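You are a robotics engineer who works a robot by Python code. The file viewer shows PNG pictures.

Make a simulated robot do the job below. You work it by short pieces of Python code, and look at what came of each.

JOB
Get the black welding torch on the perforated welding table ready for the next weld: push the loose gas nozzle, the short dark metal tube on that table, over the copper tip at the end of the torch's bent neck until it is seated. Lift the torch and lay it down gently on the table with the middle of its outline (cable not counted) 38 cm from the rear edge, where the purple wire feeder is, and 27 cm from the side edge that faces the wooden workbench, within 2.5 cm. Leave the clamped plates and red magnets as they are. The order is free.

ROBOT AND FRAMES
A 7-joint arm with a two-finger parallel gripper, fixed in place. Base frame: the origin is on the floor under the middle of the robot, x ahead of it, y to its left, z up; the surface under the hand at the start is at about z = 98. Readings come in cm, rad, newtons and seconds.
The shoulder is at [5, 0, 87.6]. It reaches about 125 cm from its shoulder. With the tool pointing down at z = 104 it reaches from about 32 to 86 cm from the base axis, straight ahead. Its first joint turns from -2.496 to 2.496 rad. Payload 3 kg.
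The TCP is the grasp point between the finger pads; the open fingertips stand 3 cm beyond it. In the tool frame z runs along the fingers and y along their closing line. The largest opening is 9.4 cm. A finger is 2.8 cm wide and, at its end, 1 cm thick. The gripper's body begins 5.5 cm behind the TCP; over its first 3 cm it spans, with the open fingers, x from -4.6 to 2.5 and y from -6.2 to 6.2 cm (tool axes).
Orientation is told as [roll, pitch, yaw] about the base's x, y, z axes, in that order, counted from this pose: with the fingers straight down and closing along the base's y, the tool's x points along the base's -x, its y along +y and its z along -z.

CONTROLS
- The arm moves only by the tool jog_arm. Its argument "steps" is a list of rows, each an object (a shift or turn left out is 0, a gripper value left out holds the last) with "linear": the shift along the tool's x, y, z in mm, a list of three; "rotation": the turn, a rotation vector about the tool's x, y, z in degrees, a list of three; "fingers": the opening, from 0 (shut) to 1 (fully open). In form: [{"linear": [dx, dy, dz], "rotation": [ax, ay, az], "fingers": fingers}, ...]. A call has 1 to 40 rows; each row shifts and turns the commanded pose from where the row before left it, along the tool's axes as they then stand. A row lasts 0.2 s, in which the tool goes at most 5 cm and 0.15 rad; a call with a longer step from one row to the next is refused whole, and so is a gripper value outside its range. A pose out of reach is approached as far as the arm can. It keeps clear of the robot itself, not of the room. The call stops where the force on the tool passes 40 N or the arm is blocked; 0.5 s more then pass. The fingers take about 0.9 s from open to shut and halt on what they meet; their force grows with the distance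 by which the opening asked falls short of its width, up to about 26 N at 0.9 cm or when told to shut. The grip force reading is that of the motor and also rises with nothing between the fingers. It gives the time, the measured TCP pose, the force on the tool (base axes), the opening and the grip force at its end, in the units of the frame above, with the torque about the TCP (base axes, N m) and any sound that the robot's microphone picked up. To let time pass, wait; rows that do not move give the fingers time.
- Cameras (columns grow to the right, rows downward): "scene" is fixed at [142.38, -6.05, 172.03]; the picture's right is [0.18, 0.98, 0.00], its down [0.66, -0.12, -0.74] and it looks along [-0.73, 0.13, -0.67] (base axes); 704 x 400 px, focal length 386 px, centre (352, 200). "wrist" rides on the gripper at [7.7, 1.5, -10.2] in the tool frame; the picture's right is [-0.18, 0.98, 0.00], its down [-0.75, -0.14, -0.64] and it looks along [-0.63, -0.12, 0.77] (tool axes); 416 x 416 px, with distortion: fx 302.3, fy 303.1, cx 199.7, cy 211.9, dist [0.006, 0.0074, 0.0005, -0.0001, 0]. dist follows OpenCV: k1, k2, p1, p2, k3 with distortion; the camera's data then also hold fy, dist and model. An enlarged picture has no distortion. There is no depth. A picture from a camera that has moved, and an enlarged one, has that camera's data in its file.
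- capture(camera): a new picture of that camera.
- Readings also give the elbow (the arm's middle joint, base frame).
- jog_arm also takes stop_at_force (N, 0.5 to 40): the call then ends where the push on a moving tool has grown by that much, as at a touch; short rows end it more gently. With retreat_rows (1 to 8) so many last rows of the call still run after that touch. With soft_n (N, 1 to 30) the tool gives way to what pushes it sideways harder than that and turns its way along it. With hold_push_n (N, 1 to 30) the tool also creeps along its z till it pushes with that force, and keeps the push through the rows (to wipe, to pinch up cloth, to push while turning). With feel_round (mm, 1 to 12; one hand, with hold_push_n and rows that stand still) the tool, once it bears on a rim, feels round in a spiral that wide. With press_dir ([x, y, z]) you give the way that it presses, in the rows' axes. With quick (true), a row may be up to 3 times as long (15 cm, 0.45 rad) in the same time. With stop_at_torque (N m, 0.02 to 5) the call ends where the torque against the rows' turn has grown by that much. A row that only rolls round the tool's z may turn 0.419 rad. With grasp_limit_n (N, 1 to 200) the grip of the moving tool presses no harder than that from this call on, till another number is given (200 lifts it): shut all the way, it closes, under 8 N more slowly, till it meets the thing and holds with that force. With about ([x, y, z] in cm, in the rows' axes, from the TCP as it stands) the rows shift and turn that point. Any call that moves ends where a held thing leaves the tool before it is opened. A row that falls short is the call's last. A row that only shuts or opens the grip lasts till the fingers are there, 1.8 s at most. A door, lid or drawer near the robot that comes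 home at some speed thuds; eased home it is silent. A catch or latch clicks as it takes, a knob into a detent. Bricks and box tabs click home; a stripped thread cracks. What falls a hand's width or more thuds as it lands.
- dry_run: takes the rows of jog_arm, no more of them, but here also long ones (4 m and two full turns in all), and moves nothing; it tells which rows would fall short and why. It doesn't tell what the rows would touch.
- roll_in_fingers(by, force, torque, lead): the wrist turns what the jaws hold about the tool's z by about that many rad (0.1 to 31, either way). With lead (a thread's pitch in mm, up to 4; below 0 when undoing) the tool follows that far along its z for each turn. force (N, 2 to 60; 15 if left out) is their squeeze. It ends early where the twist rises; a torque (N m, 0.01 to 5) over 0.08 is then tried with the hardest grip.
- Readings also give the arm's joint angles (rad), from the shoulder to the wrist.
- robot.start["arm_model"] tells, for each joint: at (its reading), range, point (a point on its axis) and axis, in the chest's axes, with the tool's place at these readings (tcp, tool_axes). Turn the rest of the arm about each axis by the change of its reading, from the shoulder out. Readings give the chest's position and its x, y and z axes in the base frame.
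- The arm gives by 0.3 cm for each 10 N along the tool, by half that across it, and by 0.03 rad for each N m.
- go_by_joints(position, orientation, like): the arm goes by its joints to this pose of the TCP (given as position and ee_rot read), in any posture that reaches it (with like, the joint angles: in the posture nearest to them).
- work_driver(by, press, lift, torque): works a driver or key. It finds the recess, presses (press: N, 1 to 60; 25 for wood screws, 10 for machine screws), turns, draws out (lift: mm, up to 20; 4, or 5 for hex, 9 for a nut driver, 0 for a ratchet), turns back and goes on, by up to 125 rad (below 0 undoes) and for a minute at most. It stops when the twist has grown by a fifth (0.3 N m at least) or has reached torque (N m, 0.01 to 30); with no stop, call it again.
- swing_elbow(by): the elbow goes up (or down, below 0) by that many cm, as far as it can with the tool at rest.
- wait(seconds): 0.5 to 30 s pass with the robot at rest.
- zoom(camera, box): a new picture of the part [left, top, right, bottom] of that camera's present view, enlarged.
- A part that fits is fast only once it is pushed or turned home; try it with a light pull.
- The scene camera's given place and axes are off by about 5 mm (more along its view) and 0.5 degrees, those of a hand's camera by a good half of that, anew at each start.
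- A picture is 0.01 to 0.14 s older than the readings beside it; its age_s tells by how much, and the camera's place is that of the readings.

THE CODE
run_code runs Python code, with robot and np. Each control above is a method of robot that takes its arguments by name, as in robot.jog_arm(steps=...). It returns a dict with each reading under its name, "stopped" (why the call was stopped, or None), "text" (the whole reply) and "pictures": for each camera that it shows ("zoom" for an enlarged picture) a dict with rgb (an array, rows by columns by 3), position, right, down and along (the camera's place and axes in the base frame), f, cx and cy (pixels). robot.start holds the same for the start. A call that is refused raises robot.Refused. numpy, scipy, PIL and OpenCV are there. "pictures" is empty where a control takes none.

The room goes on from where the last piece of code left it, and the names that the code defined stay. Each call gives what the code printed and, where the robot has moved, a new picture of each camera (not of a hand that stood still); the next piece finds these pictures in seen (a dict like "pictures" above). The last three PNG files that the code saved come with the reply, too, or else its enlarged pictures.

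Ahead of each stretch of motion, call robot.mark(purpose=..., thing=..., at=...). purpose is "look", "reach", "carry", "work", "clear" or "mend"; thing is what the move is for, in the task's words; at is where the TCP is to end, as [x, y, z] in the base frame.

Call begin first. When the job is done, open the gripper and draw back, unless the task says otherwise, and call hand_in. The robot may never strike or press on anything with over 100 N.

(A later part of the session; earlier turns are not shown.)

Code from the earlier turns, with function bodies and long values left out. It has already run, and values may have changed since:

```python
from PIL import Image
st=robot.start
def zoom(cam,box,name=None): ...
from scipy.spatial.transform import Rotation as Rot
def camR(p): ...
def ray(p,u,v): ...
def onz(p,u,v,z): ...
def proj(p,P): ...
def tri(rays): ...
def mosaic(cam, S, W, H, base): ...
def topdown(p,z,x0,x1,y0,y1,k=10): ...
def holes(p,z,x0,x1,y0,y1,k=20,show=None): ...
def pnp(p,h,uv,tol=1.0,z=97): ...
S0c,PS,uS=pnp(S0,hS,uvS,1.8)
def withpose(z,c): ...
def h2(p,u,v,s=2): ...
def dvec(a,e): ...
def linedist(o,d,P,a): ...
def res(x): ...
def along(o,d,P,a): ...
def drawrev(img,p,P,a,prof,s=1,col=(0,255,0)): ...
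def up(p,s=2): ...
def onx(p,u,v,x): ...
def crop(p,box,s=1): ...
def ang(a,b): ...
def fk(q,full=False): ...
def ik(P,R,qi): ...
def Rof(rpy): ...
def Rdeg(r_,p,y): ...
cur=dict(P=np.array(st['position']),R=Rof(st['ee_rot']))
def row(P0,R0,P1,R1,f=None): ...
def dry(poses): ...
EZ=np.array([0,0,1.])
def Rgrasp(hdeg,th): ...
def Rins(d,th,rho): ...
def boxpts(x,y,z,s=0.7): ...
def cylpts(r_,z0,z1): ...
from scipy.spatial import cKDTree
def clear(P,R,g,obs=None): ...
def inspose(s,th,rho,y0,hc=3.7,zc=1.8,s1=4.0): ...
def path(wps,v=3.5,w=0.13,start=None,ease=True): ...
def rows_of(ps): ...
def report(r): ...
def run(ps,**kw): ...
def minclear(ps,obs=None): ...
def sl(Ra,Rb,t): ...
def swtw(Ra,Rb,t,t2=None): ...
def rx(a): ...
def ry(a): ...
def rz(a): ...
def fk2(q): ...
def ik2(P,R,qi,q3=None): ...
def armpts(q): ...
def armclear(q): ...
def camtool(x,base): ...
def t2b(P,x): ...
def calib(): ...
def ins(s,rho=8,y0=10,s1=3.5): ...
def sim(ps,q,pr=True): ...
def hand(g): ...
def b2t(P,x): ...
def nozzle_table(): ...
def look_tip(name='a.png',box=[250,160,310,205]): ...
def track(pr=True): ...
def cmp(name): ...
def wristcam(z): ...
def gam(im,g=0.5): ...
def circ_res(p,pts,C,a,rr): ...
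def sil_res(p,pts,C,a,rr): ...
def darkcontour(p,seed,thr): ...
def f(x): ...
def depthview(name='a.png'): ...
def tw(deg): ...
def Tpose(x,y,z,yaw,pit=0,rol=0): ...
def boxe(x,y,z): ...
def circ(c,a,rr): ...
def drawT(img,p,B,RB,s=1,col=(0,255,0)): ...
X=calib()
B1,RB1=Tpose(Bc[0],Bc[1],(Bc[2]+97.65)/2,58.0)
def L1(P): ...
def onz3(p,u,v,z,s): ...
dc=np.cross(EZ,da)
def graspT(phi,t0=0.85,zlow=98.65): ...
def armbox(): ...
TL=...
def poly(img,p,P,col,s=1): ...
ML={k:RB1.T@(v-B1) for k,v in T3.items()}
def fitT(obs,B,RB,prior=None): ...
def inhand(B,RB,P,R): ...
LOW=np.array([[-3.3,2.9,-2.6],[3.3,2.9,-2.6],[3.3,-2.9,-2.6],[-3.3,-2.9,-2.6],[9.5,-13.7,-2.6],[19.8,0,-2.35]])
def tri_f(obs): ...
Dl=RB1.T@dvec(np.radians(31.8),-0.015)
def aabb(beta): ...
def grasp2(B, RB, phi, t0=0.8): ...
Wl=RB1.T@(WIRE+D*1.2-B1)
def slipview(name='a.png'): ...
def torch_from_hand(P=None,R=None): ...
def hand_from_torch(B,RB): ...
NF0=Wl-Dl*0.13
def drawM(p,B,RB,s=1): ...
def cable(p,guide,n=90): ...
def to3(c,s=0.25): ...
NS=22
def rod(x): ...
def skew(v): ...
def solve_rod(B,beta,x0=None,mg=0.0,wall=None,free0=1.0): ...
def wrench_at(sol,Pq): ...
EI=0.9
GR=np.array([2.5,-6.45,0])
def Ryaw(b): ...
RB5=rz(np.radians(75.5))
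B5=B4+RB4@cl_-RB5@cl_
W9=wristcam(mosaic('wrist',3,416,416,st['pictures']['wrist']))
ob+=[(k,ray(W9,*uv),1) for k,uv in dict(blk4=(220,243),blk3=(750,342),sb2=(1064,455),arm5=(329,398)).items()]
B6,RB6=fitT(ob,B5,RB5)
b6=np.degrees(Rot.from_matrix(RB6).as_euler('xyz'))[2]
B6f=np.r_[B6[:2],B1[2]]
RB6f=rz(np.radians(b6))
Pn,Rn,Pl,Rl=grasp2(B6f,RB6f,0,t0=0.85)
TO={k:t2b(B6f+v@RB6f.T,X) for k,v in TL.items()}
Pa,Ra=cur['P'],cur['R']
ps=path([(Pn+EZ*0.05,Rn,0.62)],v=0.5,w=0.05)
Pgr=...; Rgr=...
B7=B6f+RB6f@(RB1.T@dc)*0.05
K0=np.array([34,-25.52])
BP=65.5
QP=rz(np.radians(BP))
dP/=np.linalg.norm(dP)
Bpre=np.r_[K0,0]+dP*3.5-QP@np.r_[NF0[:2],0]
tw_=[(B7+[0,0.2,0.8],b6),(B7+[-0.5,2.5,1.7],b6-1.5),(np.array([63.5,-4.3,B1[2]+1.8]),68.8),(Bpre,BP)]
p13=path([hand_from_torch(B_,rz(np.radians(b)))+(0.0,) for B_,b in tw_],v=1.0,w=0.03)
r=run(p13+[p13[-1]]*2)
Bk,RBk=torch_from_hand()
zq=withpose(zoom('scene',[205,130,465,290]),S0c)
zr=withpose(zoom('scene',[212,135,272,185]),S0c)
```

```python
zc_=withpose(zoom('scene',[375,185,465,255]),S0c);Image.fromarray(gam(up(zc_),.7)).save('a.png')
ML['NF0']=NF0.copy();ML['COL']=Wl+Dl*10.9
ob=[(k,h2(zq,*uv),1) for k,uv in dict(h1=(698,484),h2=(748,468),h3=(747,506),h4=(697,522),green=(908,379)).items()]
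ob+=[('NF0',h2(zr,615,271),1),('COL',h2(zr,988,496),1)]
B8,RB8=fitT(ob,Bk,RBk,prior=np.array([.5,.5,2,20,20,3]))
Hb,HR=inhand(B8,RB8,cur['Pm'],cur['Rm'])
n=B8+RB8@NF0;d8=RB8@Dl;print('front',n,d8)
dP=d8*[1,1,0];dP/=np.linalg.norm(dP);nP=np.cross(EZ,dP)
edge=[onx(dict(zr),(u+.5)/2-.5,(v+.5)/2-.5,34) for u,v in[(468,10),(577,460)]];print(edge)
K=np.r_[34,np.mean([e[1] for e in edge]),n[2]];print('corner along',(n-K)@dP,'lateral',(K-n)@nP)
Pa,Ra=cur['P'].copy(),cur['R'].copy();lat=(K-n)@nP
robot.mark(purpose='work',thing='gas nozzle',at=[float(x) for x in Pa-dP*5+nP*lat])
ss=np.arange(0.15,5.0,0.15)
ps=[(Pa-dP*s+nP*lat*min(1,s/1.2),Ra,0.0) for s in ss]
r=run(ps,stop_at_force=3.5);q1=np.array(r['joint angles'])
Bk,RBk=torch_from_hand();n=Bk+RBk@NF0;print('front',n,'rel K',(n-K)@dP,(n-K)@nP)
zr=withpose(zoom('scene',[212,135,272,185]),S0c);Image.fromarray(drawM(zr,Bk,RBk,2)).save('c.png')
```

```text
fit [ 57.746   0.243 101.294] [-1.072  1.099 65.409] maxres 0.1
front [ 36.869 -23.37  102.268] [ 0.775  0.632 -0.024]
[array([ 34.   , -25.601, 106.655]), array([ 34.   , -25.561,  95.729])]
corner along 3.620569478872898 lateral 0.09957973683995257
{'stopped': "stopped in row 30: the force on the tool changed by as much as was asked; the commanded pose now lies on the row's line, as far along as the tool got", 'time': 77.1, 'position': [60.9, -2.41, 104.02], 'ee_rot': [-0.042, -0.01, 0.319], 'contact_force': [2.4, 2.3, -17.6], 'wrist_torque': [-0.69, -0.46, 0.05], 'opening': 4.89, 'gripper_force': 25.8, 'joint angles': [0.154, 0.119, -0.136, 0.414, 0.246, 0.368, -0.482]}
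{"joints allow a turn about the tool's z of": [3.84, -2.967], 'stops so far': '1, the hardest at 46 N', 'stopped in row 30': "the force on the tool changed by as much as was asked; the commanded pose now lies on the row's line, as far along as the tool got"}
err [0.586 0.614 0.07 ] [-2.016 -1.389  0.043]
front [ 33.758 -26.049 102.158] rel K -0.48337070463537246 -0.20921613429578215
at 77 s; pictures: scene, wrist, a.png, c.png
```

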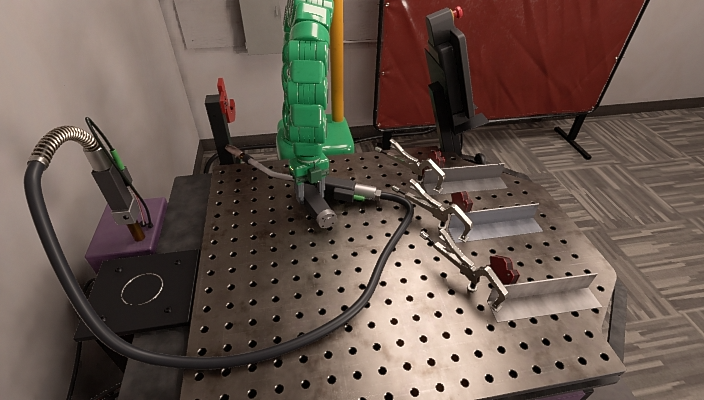

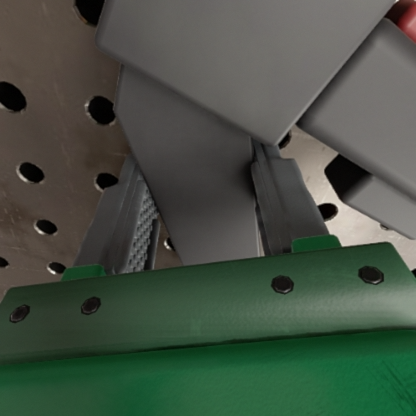

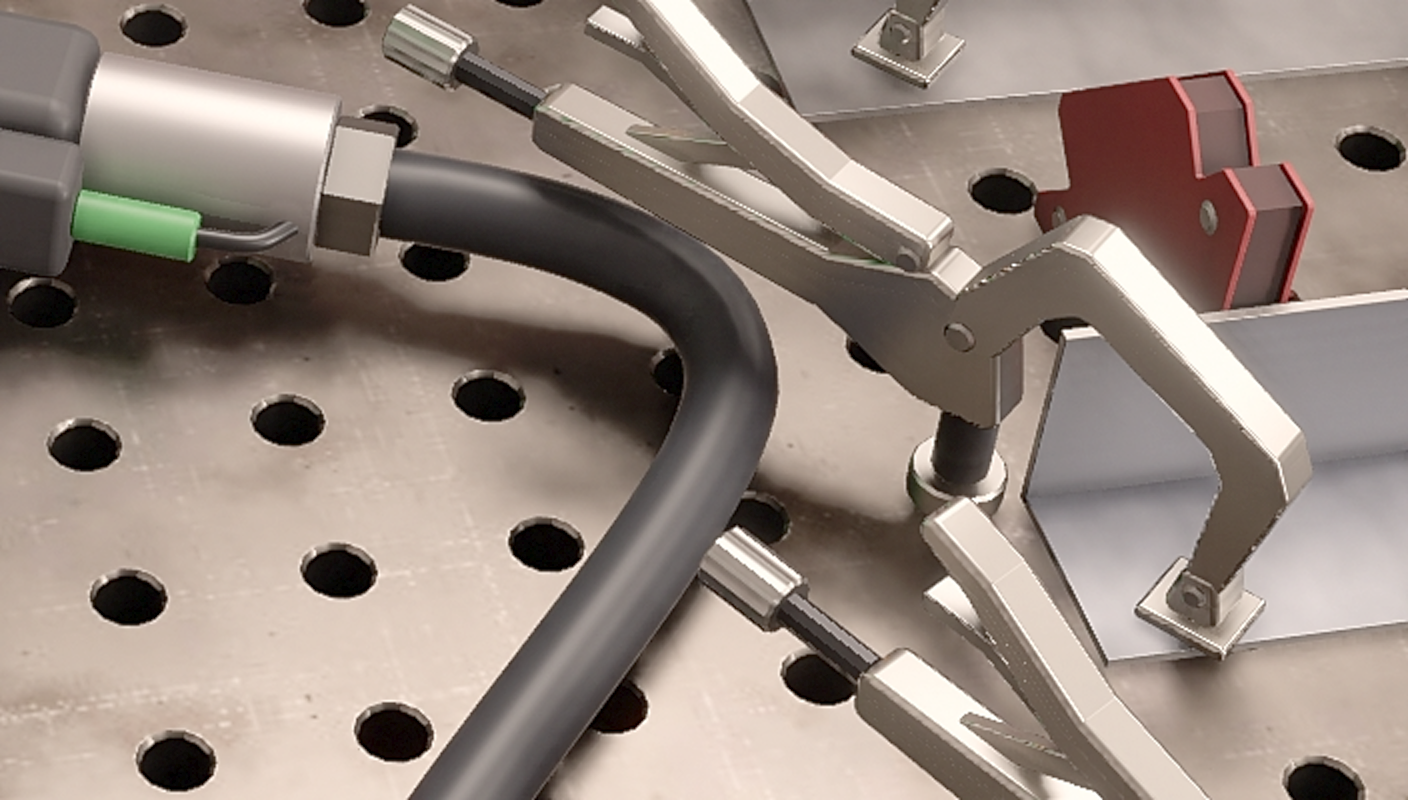

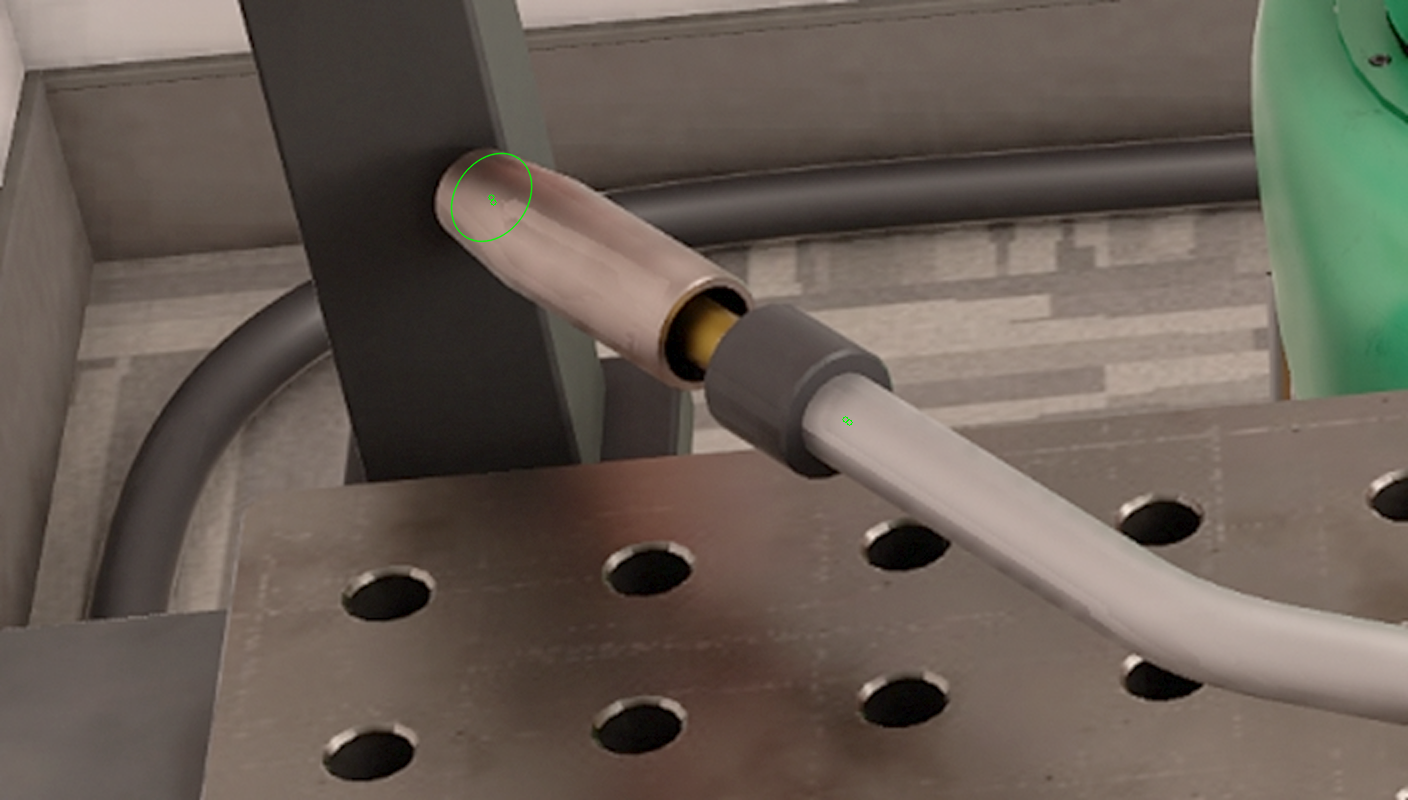

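```python
Ra=cur['R']=cur['Rm'];Pa=cur['P'].copy()
ps=[(Pa+dP*a_+nP*b_,Ra,0.0) for a_,b_ in[(0.15,0.1),(0.25,0.35),(0.25,0.65),(0.2,0.9),(0.1,1.05),(0,1.05),(-0.12,1.05),(-0.24,1.05),(-0.36,1.05),(-0.45,1.05),(-0.45,1.05),(-0.45,1.05)]]
r=run(ps,stop_at_force=15);q1=np.array(r['joint angles'])
def pressinfo():
    Bk,RBk=torch_from_hand();n=Bk+RBk@NF0;f_=np.array(r.get('mean force',r['contact_force']));print('front',n,'rel K',(n-K)@dP,(n-K)@nP,'force d,n',f_@dP,f_@nP)
    zr=withpose(zoom('scene',[212,135,272,185]),S0c);im=drawM(zr,Bk,RBk,2);drawrev(im,zr,Bk+RBk@Wl,RBk@Dl,[(8.8,1.37)],2,(255,0,255));Image.fromarray(im[50:560,250:1100]).resize((1275,765)).save('c.png');return zr
zr=pressinfo()
```

```text
{'stopped': None, 'time': 79.7, 'position': [60.07, -1.6, 104.08], 'ee_rot': [-0.025, -0.007, 0.31], 'contact_force': [12.1, 8.9, -17.1], 'wrist_torque': [-0.68, -0.58, -0.19], 'opening': 4.89, 'gripper_force': 25.8, 'joint angles': [0.141, 0.113, -0.133, 0.419, 0.257, 0.372, -0.473]}
{'mean force': [11.06, 8.63, -17.13], "joints allow a turn about the tool's z of": [3.84, -2.967], 'stops so far': '1, the hardest at 46 N'}
err [0.182 0.281 0.06 ] [ 0.873  0.465 -0.507]
front [ 32.707 -24.968 102.083] rel K -0.614732104439192 1.2924260027785899 force d,n 14.025343666210674 -0.3003914857051267
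at 80 s; pictures: scene, wrist, c.png
```

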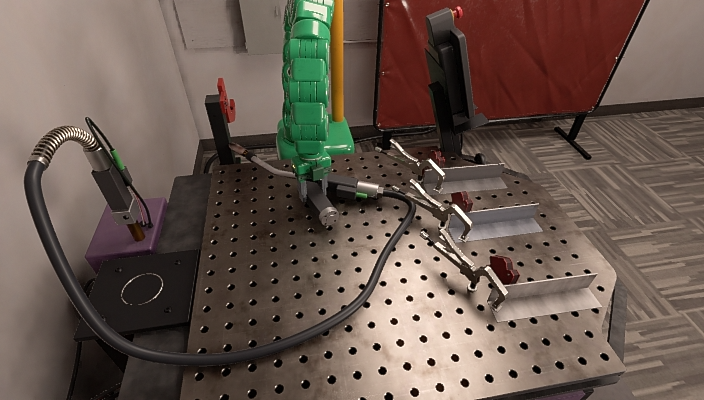

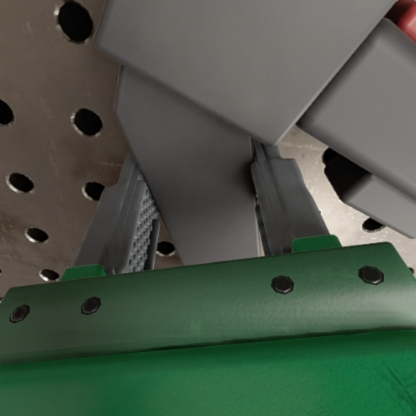

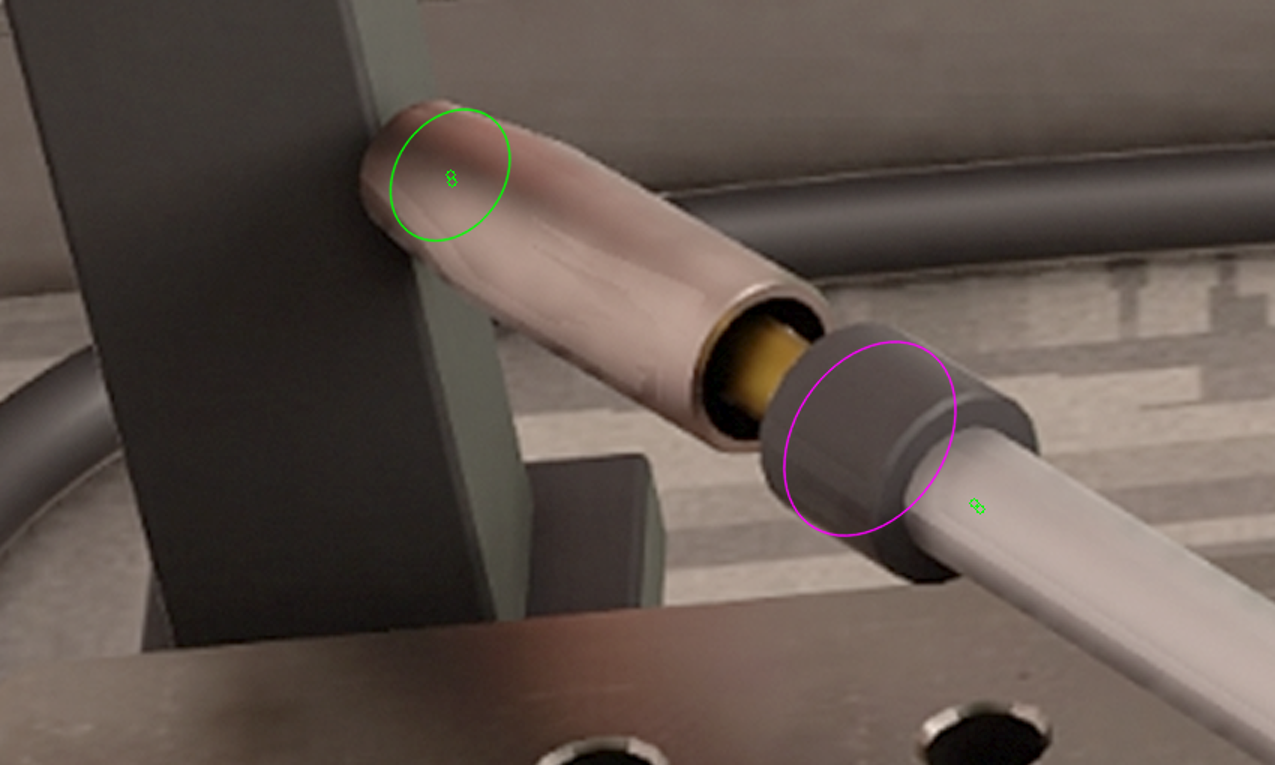

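```python
Pa,Ra=cur['P'].copy(),cur['R'].copy()
ps=[(Pa-dP*s,Ra,0.0) for s in np.arange(0.06,0.61,0.06)];ps+=[ps[-1]]*2
r=run(ps,stop_at_force=13);q1=np.array(r['joint angles'])
zr=pressinfo();slipview('b.png')
```

```text
{'stopped': None, 'time': 82.3, 'position': [59.52, -2.26, 104.13], 'ee_rot': [-0.024, -0.007, 0.312], 'contact_force': [10.2, 8.4, -17.1], 'wrist_torque': [-0.65, -0.61, -0.16], 'opening': 4.89, 'gripper_force': 26.4, 'joint angles': [0.143, 0.11, -0.129, 0.424, 0.251, 0.367, -0.482]}
{'mean force': [11.02, 8.04, -16.76], "joints allow a turn about the tool's z of": [3.84, -2.967], 'stops so far': '1, the hardest at 46 N'}
err [ 0.097 -0.     0.11 ] [ 0.927  0.483 -0.392]
front [ 32.202 -25.681 102.119] rel K -1.4563052214052976 1.0584402073154948 force d,n 13.621512711293732 -0.7323875040326953
at 82 s; pictures: scene, wrist, c.png, b.png
```

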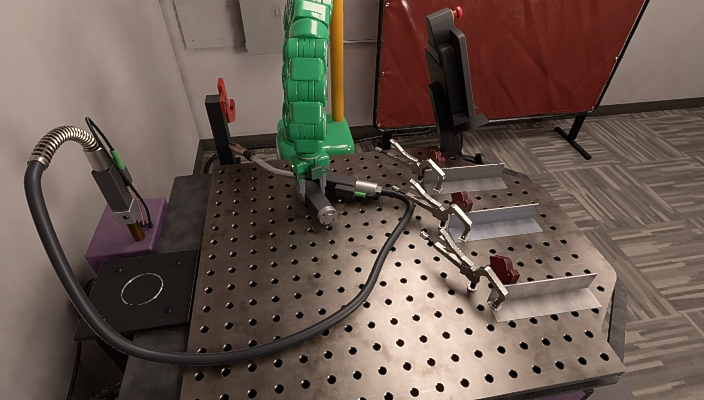

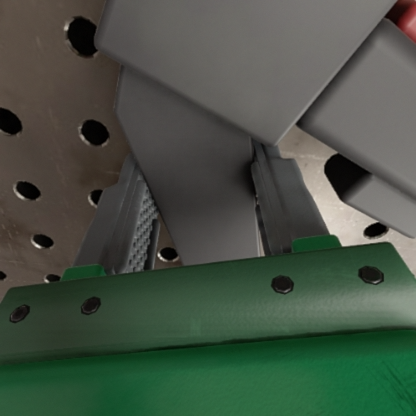

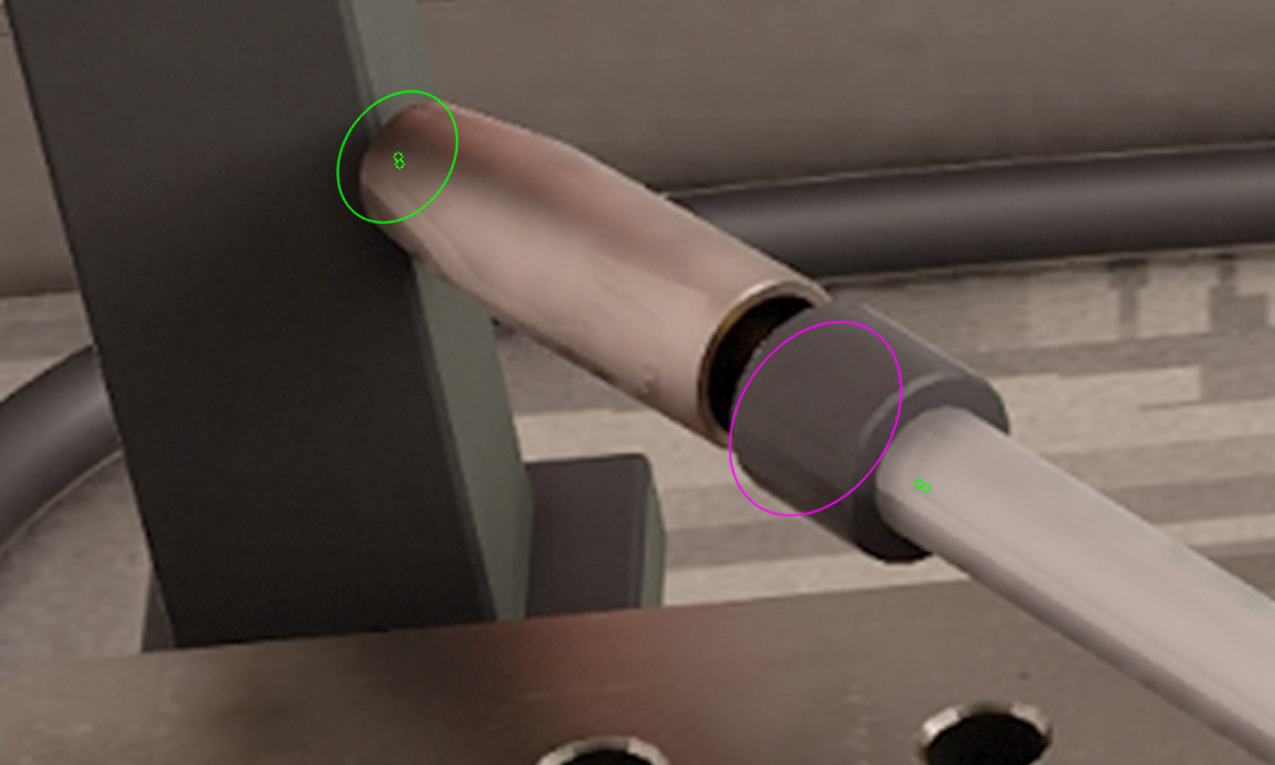

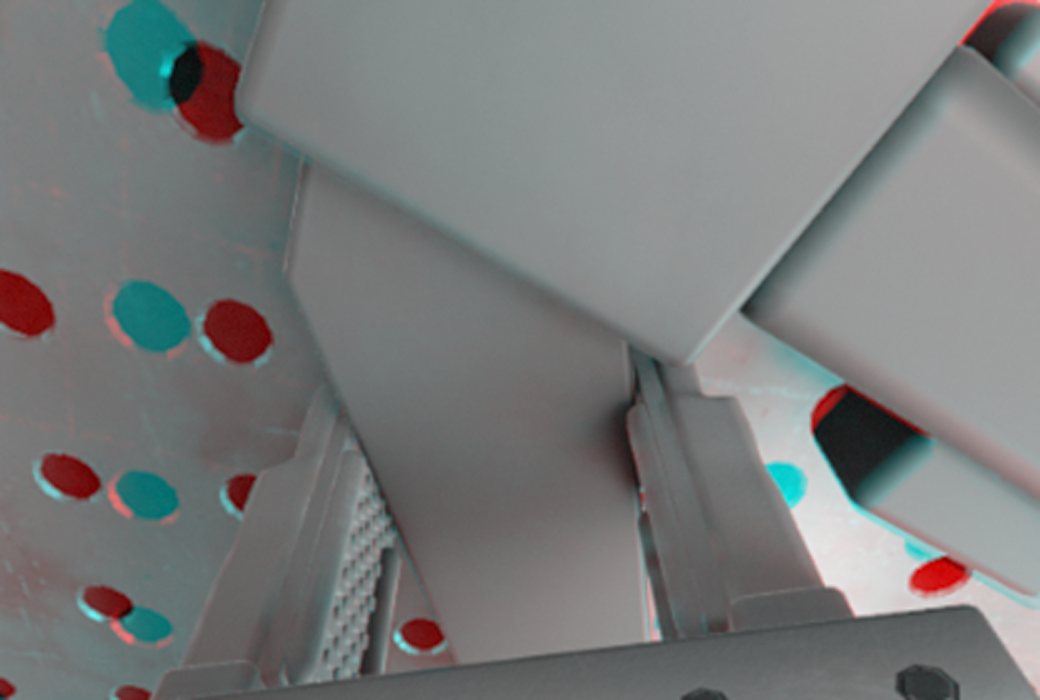

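```python
Pa,Ra=cur['P'].copy(),cur['R'].copy()
ps=[(Pa-dP*s,Ra,0.0) for s in np.arange(0.09,1.5,0.09)];ps+=[ps[-1]]*2
r=run(ps,stop_at_force=12);q1=np.array(r['joint angles'])
zr=pressinfo();slipview('b.png');print(r['text'])
```

```text
{'stopped': "stopped in row 14: the force on the tool changed by as much as was asked; the commanded pose now lies on the row's line, as far along as the tool got", 'time': 85.7, 'position': [58.8, -2.54, 104.04], 'ee_rot': [-0.028, -0.015, 0.318], 'contact_force': [6.0, 4.6, -17.5], 'wrist_torque': [-0.55, -0.66, 0.16], 'opening': 4.92, 'gripper_force': 25.2, 'joint angles': [0.143, 0.103, -0.124, 0.433, 0.243, 0.358, -0.494]}
{"joints allow a turn about the tool's z of": [3.84, -2.967], 'heard': 'snap', 'stops so far': '1, the hardest at 46 N', 'stopped in row 14': "the force on the tool changed by as much as was asked; the commanded pose now lies on the row's line, as far along as the tool got"}
err [0.493 0.63  0.02 ] [ 0.851 -0.021 -0.047]
front [ 31.639 -26.127 101.817] rel K -2.17490534810548 1.069280398484415 force d,n 7.557035397003027 -0.22630954121137334
time: 85.7
position: [58.8, -2.54, 104.04]
ee_rot: [-0.028, -0.015, 0.318]
contact_force: [6.0, 4.6, -17.5]
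wrist_torque: [-0.55, -0.66, 0.16]
opening: 4.92
gripper_force: 25.2
joint angles: [0.143, 0.103, -0.124, 0.433, 0.243, 0.358, -0.494]
elbow: [36.75, 2.39, 143.94]
joints allow a turn about the tool's z of: [3.84, -2.967]
chest position: [-0.05, 0.0, 96.31]
chest axes: [[1.0, -0.0004, -0.0003], [0.0004, 1.0, -0.0001], [0.0003, 0.0001, 1.0]]
heard: snap
stops so far: 1, the hardest at 46 N
stopped in row 14: the force on the tool changed by as much as was asked; the commanded pose now lies on the row's line, as far along as the tool got
at 86 s; pictures: scene, wrist, c.png, b.png
```

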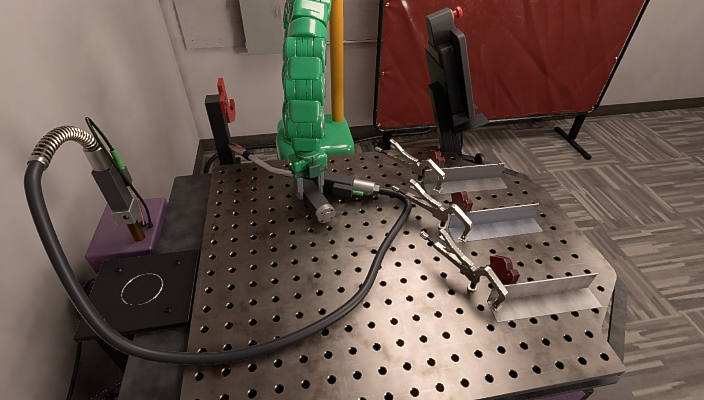

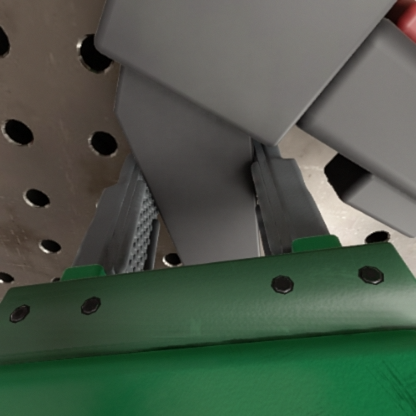

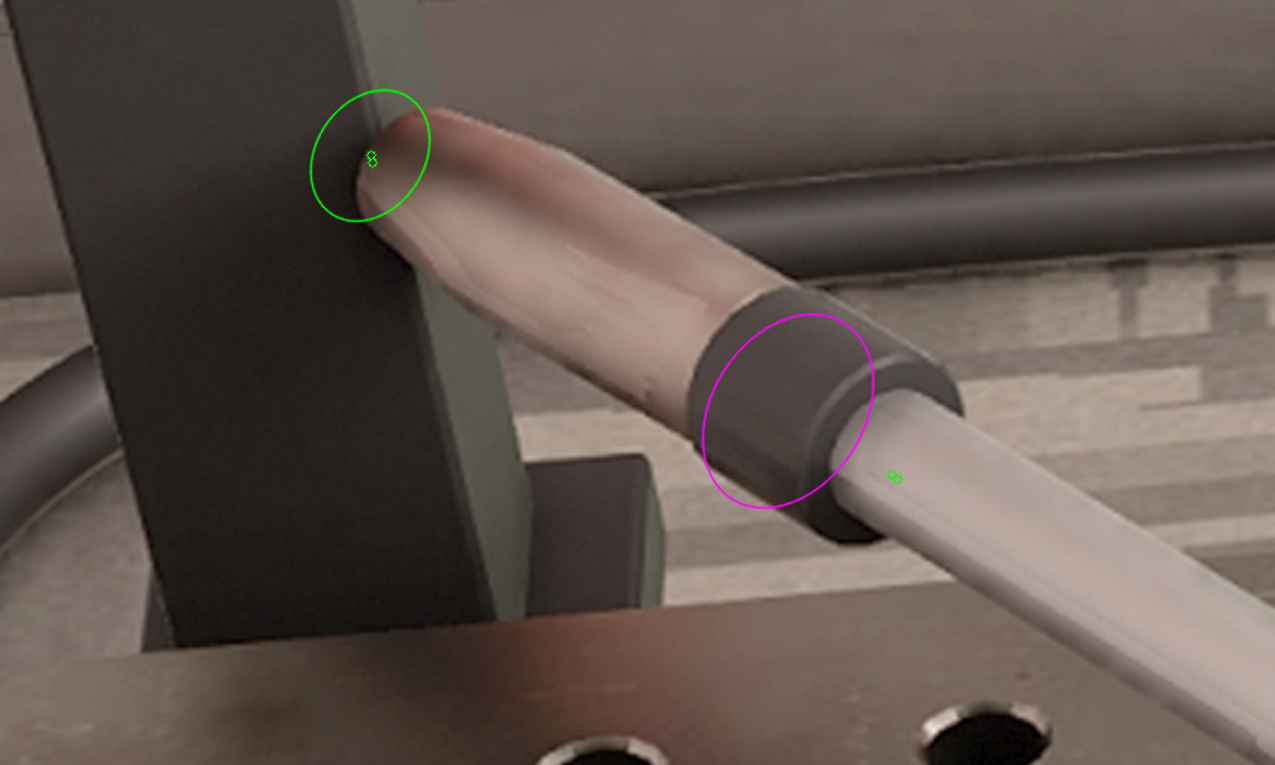

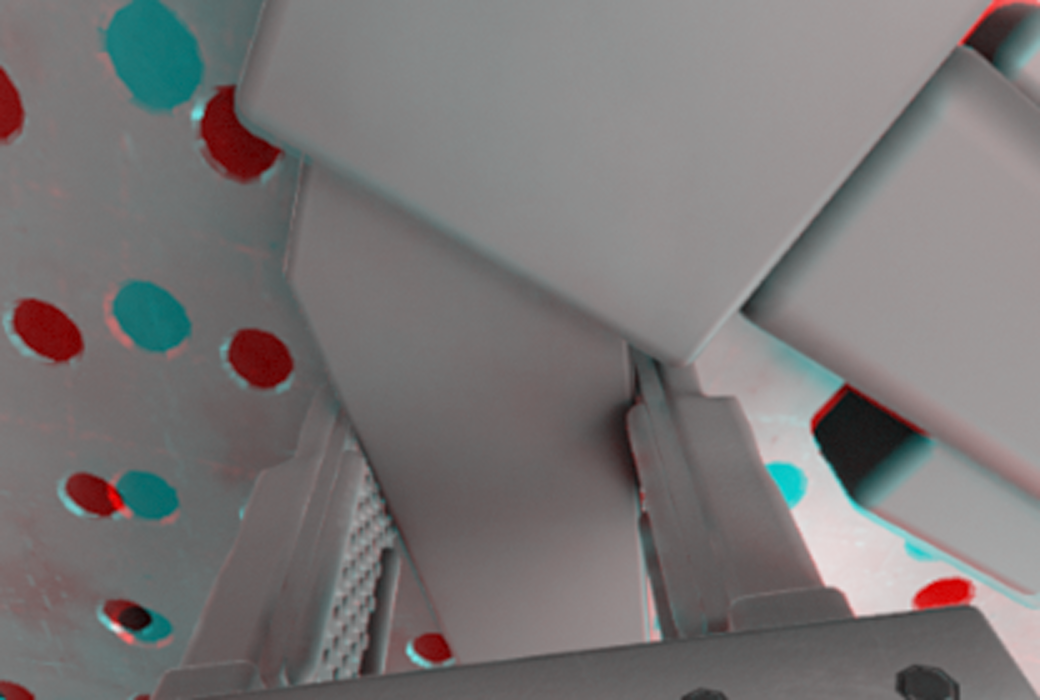

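```python
Bk,RBk=torch_from_hand();print(Bk,np.degrees(Rot.from_matrix(RBk).as_euler('xyz')))
z0=B1[2]
CL=[np.array([[62.9,20.8,102.9],[75.7,31.5,102.7]]),np.array([[80.7,23.4,102.9],[95.7,31.5,102.7]])]
CLP=np.concatenate([np.linspace(a_,b_,30) for a_,b_ in CL]);CLT=cKDTree(CLP)
def cabinfo(B_,b):
    s=solve_rod([B_[0],B_[1],B_[2]-z0],b);Fn,M=wrench_at(s,np.r_[B_[:2],100.2]+rz(np.radians(b))@GR)
    Pd=np.concatenate([np.linspace(s[1][i],s[1][i+1],6) for i in range(NS)])
    return 'tz %.2f'%(1.13*EI*M[2]-0.4),'F',(EI*Fn).round(1),'clamp',CLT.query(Pd)[0].min().round(1),'ymax',Pd[:,1].max().round(1)
tw_=[(np.array([55.5,-2.8,z0+1.2]),66),(np.array([61,-5.8,z0+2.2]),68),(np.array([68,-6.8,z0+6]),67.5),(np.array([74.5,-5.5,z0+4]),63.5),(np.array([76,-4.8,z0+1.0]),62)]
for B_,b in [(Bk,65.5)]+tw_: print(B_,b,*cabinfo(B_,b))
cur.update(P=cur['Pm'],R=cur['Rm'])
p14=path([hand_from_torch(B_,rz(np.radians(b)))+(0.0,) for B_,b in tw_],v=1.2,w=0.03)
print(len(p14),p14[-1][0],robot.dry_run(steps=rows_of(p14))['text'])
for phi in (34,36,38):
    Pn,Rn,Pl,Rl=grasp2(np.r_[tw_[-1][0][:2],z0],rz(np.radians(62)),phi)
    for beta in (38,44):
        Q=rz(np.radians(beta));aim=np.r_[aabb(beta)*0.7+aabb(58)*0.3,0];Bf=np.array([92,6.5,z0])-Q@aim;Pf,Rf,_,_=grasp2(Bf,Q,phi)
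        print(phi,Pl,beta,Bf,Pf,cabinfo(Bf,beta)[0],dry([(Pn,Rn),(Pf+[-3,-1,3],Rf),(Pf+EZ*1.5,Rf),(Pf-EZ*.5,Rf)])[:130])
```

```text
[ 52.337  -2.343 101.248] [-1.708  0.521 65.859]
[ 52.337  -2.343 101.248] 65.5 tz 0.26 F [ 1.1  1.7 -0. ] clamp 2.2 ymax 22.2
[ 55.5    -2.8   101.441] 66 tz 0.26 F [ 0.8  1.9 -0.2] clamp 2.8 ymax 21.9
[ 61.     -5.8   102.441] 68 tz 0.36 F [ 0.3  2.7 -0.6] clamp 5.6 ymax 19.4
[ 68.     -6.8   106.241] 67.5 tz 0.40 F [-0.   3.5 -1.3] clamp 5.8 ymax 18.3
[ 74.5    -5.5   104.241] 63.5 tz 0.35 F [-0.1  3.6 -1.2] clamp 7.4 ymax 18.6
[ 76.     -4.8   101.241] 62 tz 0.30 F [-0.1  3.4 -0.8] clamp 8.4 ymax 18.9
26 [ 82.49   -5.48  103.869] every row is in reach
34 [ 2.398 -6.36   3.083] 38 [ 96.36    5.582 100.241] [101.869   2.127 103.551] tz 0.04 every row is in reach
34 [ 2.398 -6.36   3.083] 44 [ 96.269   6.105 100.241] [102.114   3.276 103.551] tz -0.39 every row is in reach
36 [ 2.398 -6.36   3.109] 38 [ 96.36    5.582 100.241] [101.869   2.127 103.577] tz 0.04 every row is in reach
36 [ 2.398 -6.36   3.109] 44 [ 96.269   6.105 100.241] [102.114   3.276 103.577] tz -0.39 every row is in reach
38 [ 2.399 -6.361  3.134] 38 [ 96.36    5.582 100.241] [101.871   2.126 103.601] tz 0.04 every row is in reach
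38 [ 2.399 -6.361  3.134] 44 [ 96.269   6.105 100.241] [102.116   3.276 103.601] tz -0.39 every row is in reach
at 86 s; pictures: scene, wrist
```

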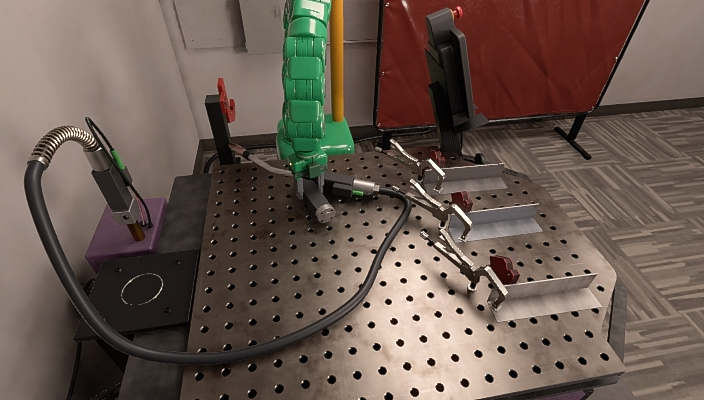

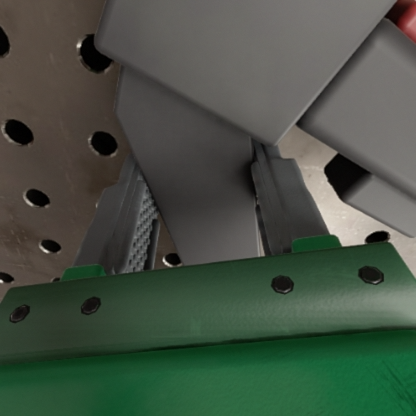

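```python
tw_=[(np.array([55.5,-2.6,z0+1.3]),66),(np.array([61,-4.6,z0+2.4]),67.5),(np.array([68,-5,z0+6]),66.5),(np.array([74.3,-3.3,z0+4]),62.5),(np.array([76,-2.5,z0+1.0]),61)]
for B_,b in tw_: print(B_,b,*cabinfo(B_,b))
p14=path([hand_from_torch(B_,rz(np.radians(b)))+(0.0,) for B_,b in tw_],v=1.2,w=0.03)
tx=robot.dry_run(steps=rows_of(p14))['text'];assert 'every' in tx
robot.mark(purpose='carry',thing='welding torch',at=[float(x) for x in p14[-1][0]-EZ])
r=run(p14);q1=np.array(r['joint angles'])
Bk,RBk=torch_from_hand();print(Bk,np.degrees(Rot.from_matrix(RBk).as_euler('xyz')),'low',(Bk+LOW@RBk.T)[:,2]-97.6)
slipview('b.png')
zq=withpose(zoom('scene',[215,160,475,320]),S0c);Image.fromarray(drawM(zq,Bk,RBk,2)).save('a.png')
```

```text
[ 55.5    -2.6   101.541] 66 tz 0.24 F [ 0.8  1.8 -0.2] clamp 2.7 ymax 22.0
[ 61.     -4.6   102.641] 67.5 tz 0.28 F [ 0.4  2.4 -0.6] clamp 4.6 ymax 20.4
[ 68.     -5.    106.241] 66.5 tz 0.32 F [ 0.   3.1 -1.2] clamp 4.5 ymax 19.7
[ 74.3    -3.3   104.241] 62.5 tz 0.25 F [-0.1  3.1 -1. ] clamp 5.8 ymax 20.5
[ 76.     -2.5   101.241] 61 tz 0.18 F [-0.1  2.8 -0.7] clamp 6.8 ymax 21.0
{'stopped': None, 'time': 91.1, 'position': [82.58, -3.46, 103.46], 'ee_rot': [0.02, 0.023, 0.256], 'contact_force': [-0.2, 1.9, -10.5], 'wrist_torque': [-0.19, -0.16, 0.63], 'opening': 5.0, 'gripper_force': 26.3, 'joint angles': [0.223, 0.339, -0.112, 0.103, 0.133, 0.578, -0.269]}
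{"joints allow a turn about the tool's z of": [3.316, -2.967], 'stops so far': '1, the hardest at 46 N'}
err [ 0.106 -0.162 -0.409] [0.873 1.521 1.31 ]
[ 76.027  -2.782 101.025] [ 1.753 -0.049 62.31 ] low [0.912 0.918 0.741 0.735 0.416 1.093]
at 91 s; pictures: scene, wrist, b.png, a.png
```

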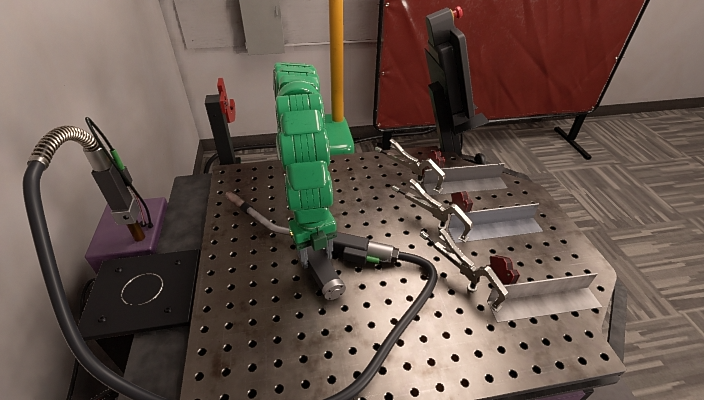

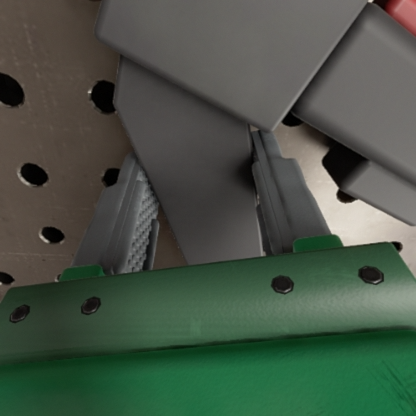

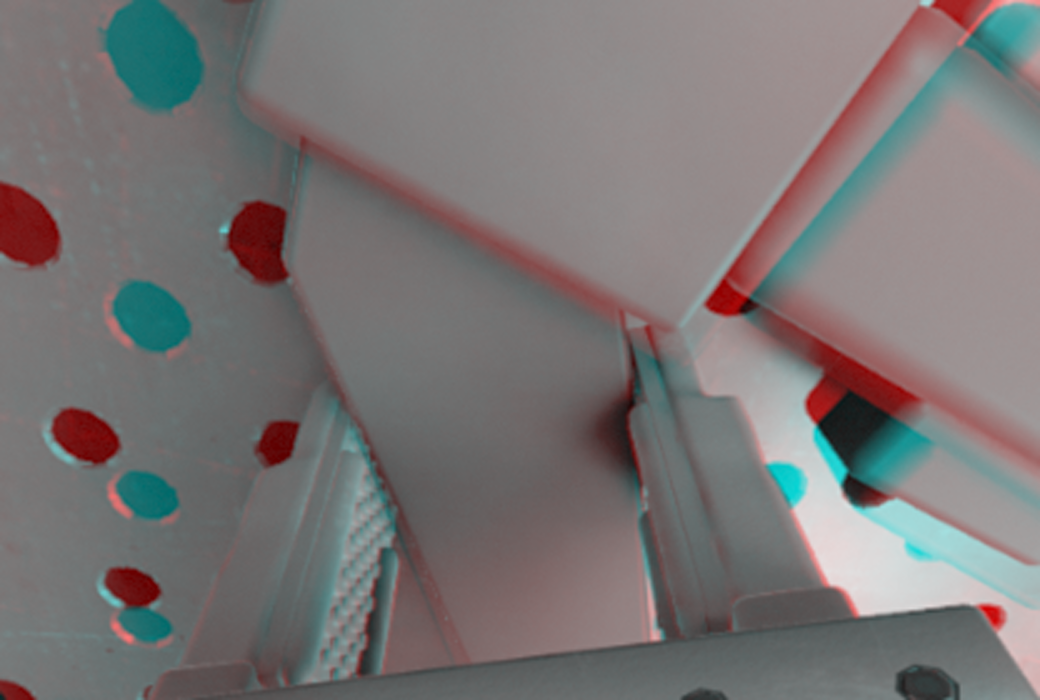

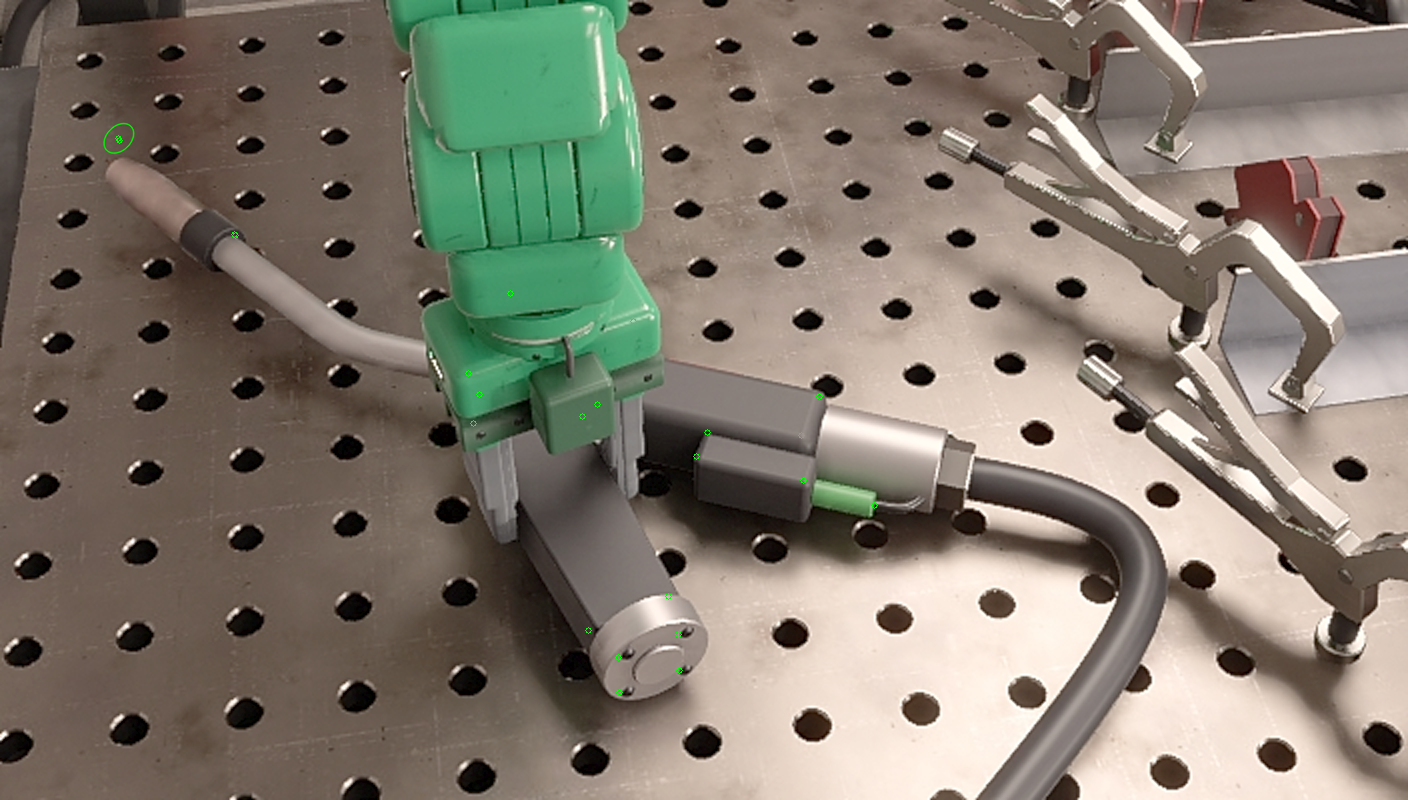

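```python
Pa,Ra=cur['P'].copy(),cur['R'].copy()
ps=[(Pa-EZ*h,rz(np.radians(2.0*h/0.55))@Ra,0.0) for h in (0.1,0.22,0.34,0.46,0.55,0.55)]
r=run(ps)
if not r['stopped'] and r['contact_force'][2]>-6:
    Bk,RBk=torch_from_hand()
    r=run([(cur['P'],cur['R'],0.62)])
q1=np.array(r['joint angles'])
W9=wristcam(mosaic('wrist',3,416,416,st['pictures']['wrist']));Image.fromarray(drawM(W9,Bk,RBk)[:850]).save('b.png')
zq=withpose(zoom('scene',[215,185,415,305]),S0c);Image.fromarray(drawM(zq,Bk,RBk,2)).save('a.png')
```

```text
{'stopped': None, 'time': 92.4, 'position': [82.58, -3.42, 103.28], 'ee_rot': [0.026, 0.019, 0.271], 'contact_force': [3.5, 2.8, -0.2], 'wrist_torque': [0.06, -0.1, 0.02], 'opening': 4.97, 'gripper_force': 26.2, 'joint angles': [0.223, 0.339, -0.11, 0.103, 0.14, 0.576, -0.286]}
{"joints allow a turn about the tool's z of": [3.316, -2.793], 'stops so far': '1, the hardest at 46 N'}
err [ 0.106 -0.122 -0.039] [1.227 1.412 0.169]
{'stopped': None, 'time': 94.2, 'position': [82.6, -3.43, 103.62], 'ee_rot': [0.011, 0.017, 0.281], 'contact_force': [-0.4, 0.4, -0.2], 'wrist_torque': [-0.01, -0.02, 0.02], 'opening': 5.84, 'gripper_force': 0.1, 'joint angles': [0.225, 0.337, -0.117, 0.105, 0.129, 0.572, -0.29]}
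{'mean force': [0.1, 0.63, -2.86], "joints allow a turn about the tool's z of": [3.316, -2.793], 'stops so far': '1, the hardest at 46 N'}
err [ 0.126 -0.132  0.301] [0.424 1.075 0.751]
at 94 s; pictures: scene, wrist, b.png, a.png
```

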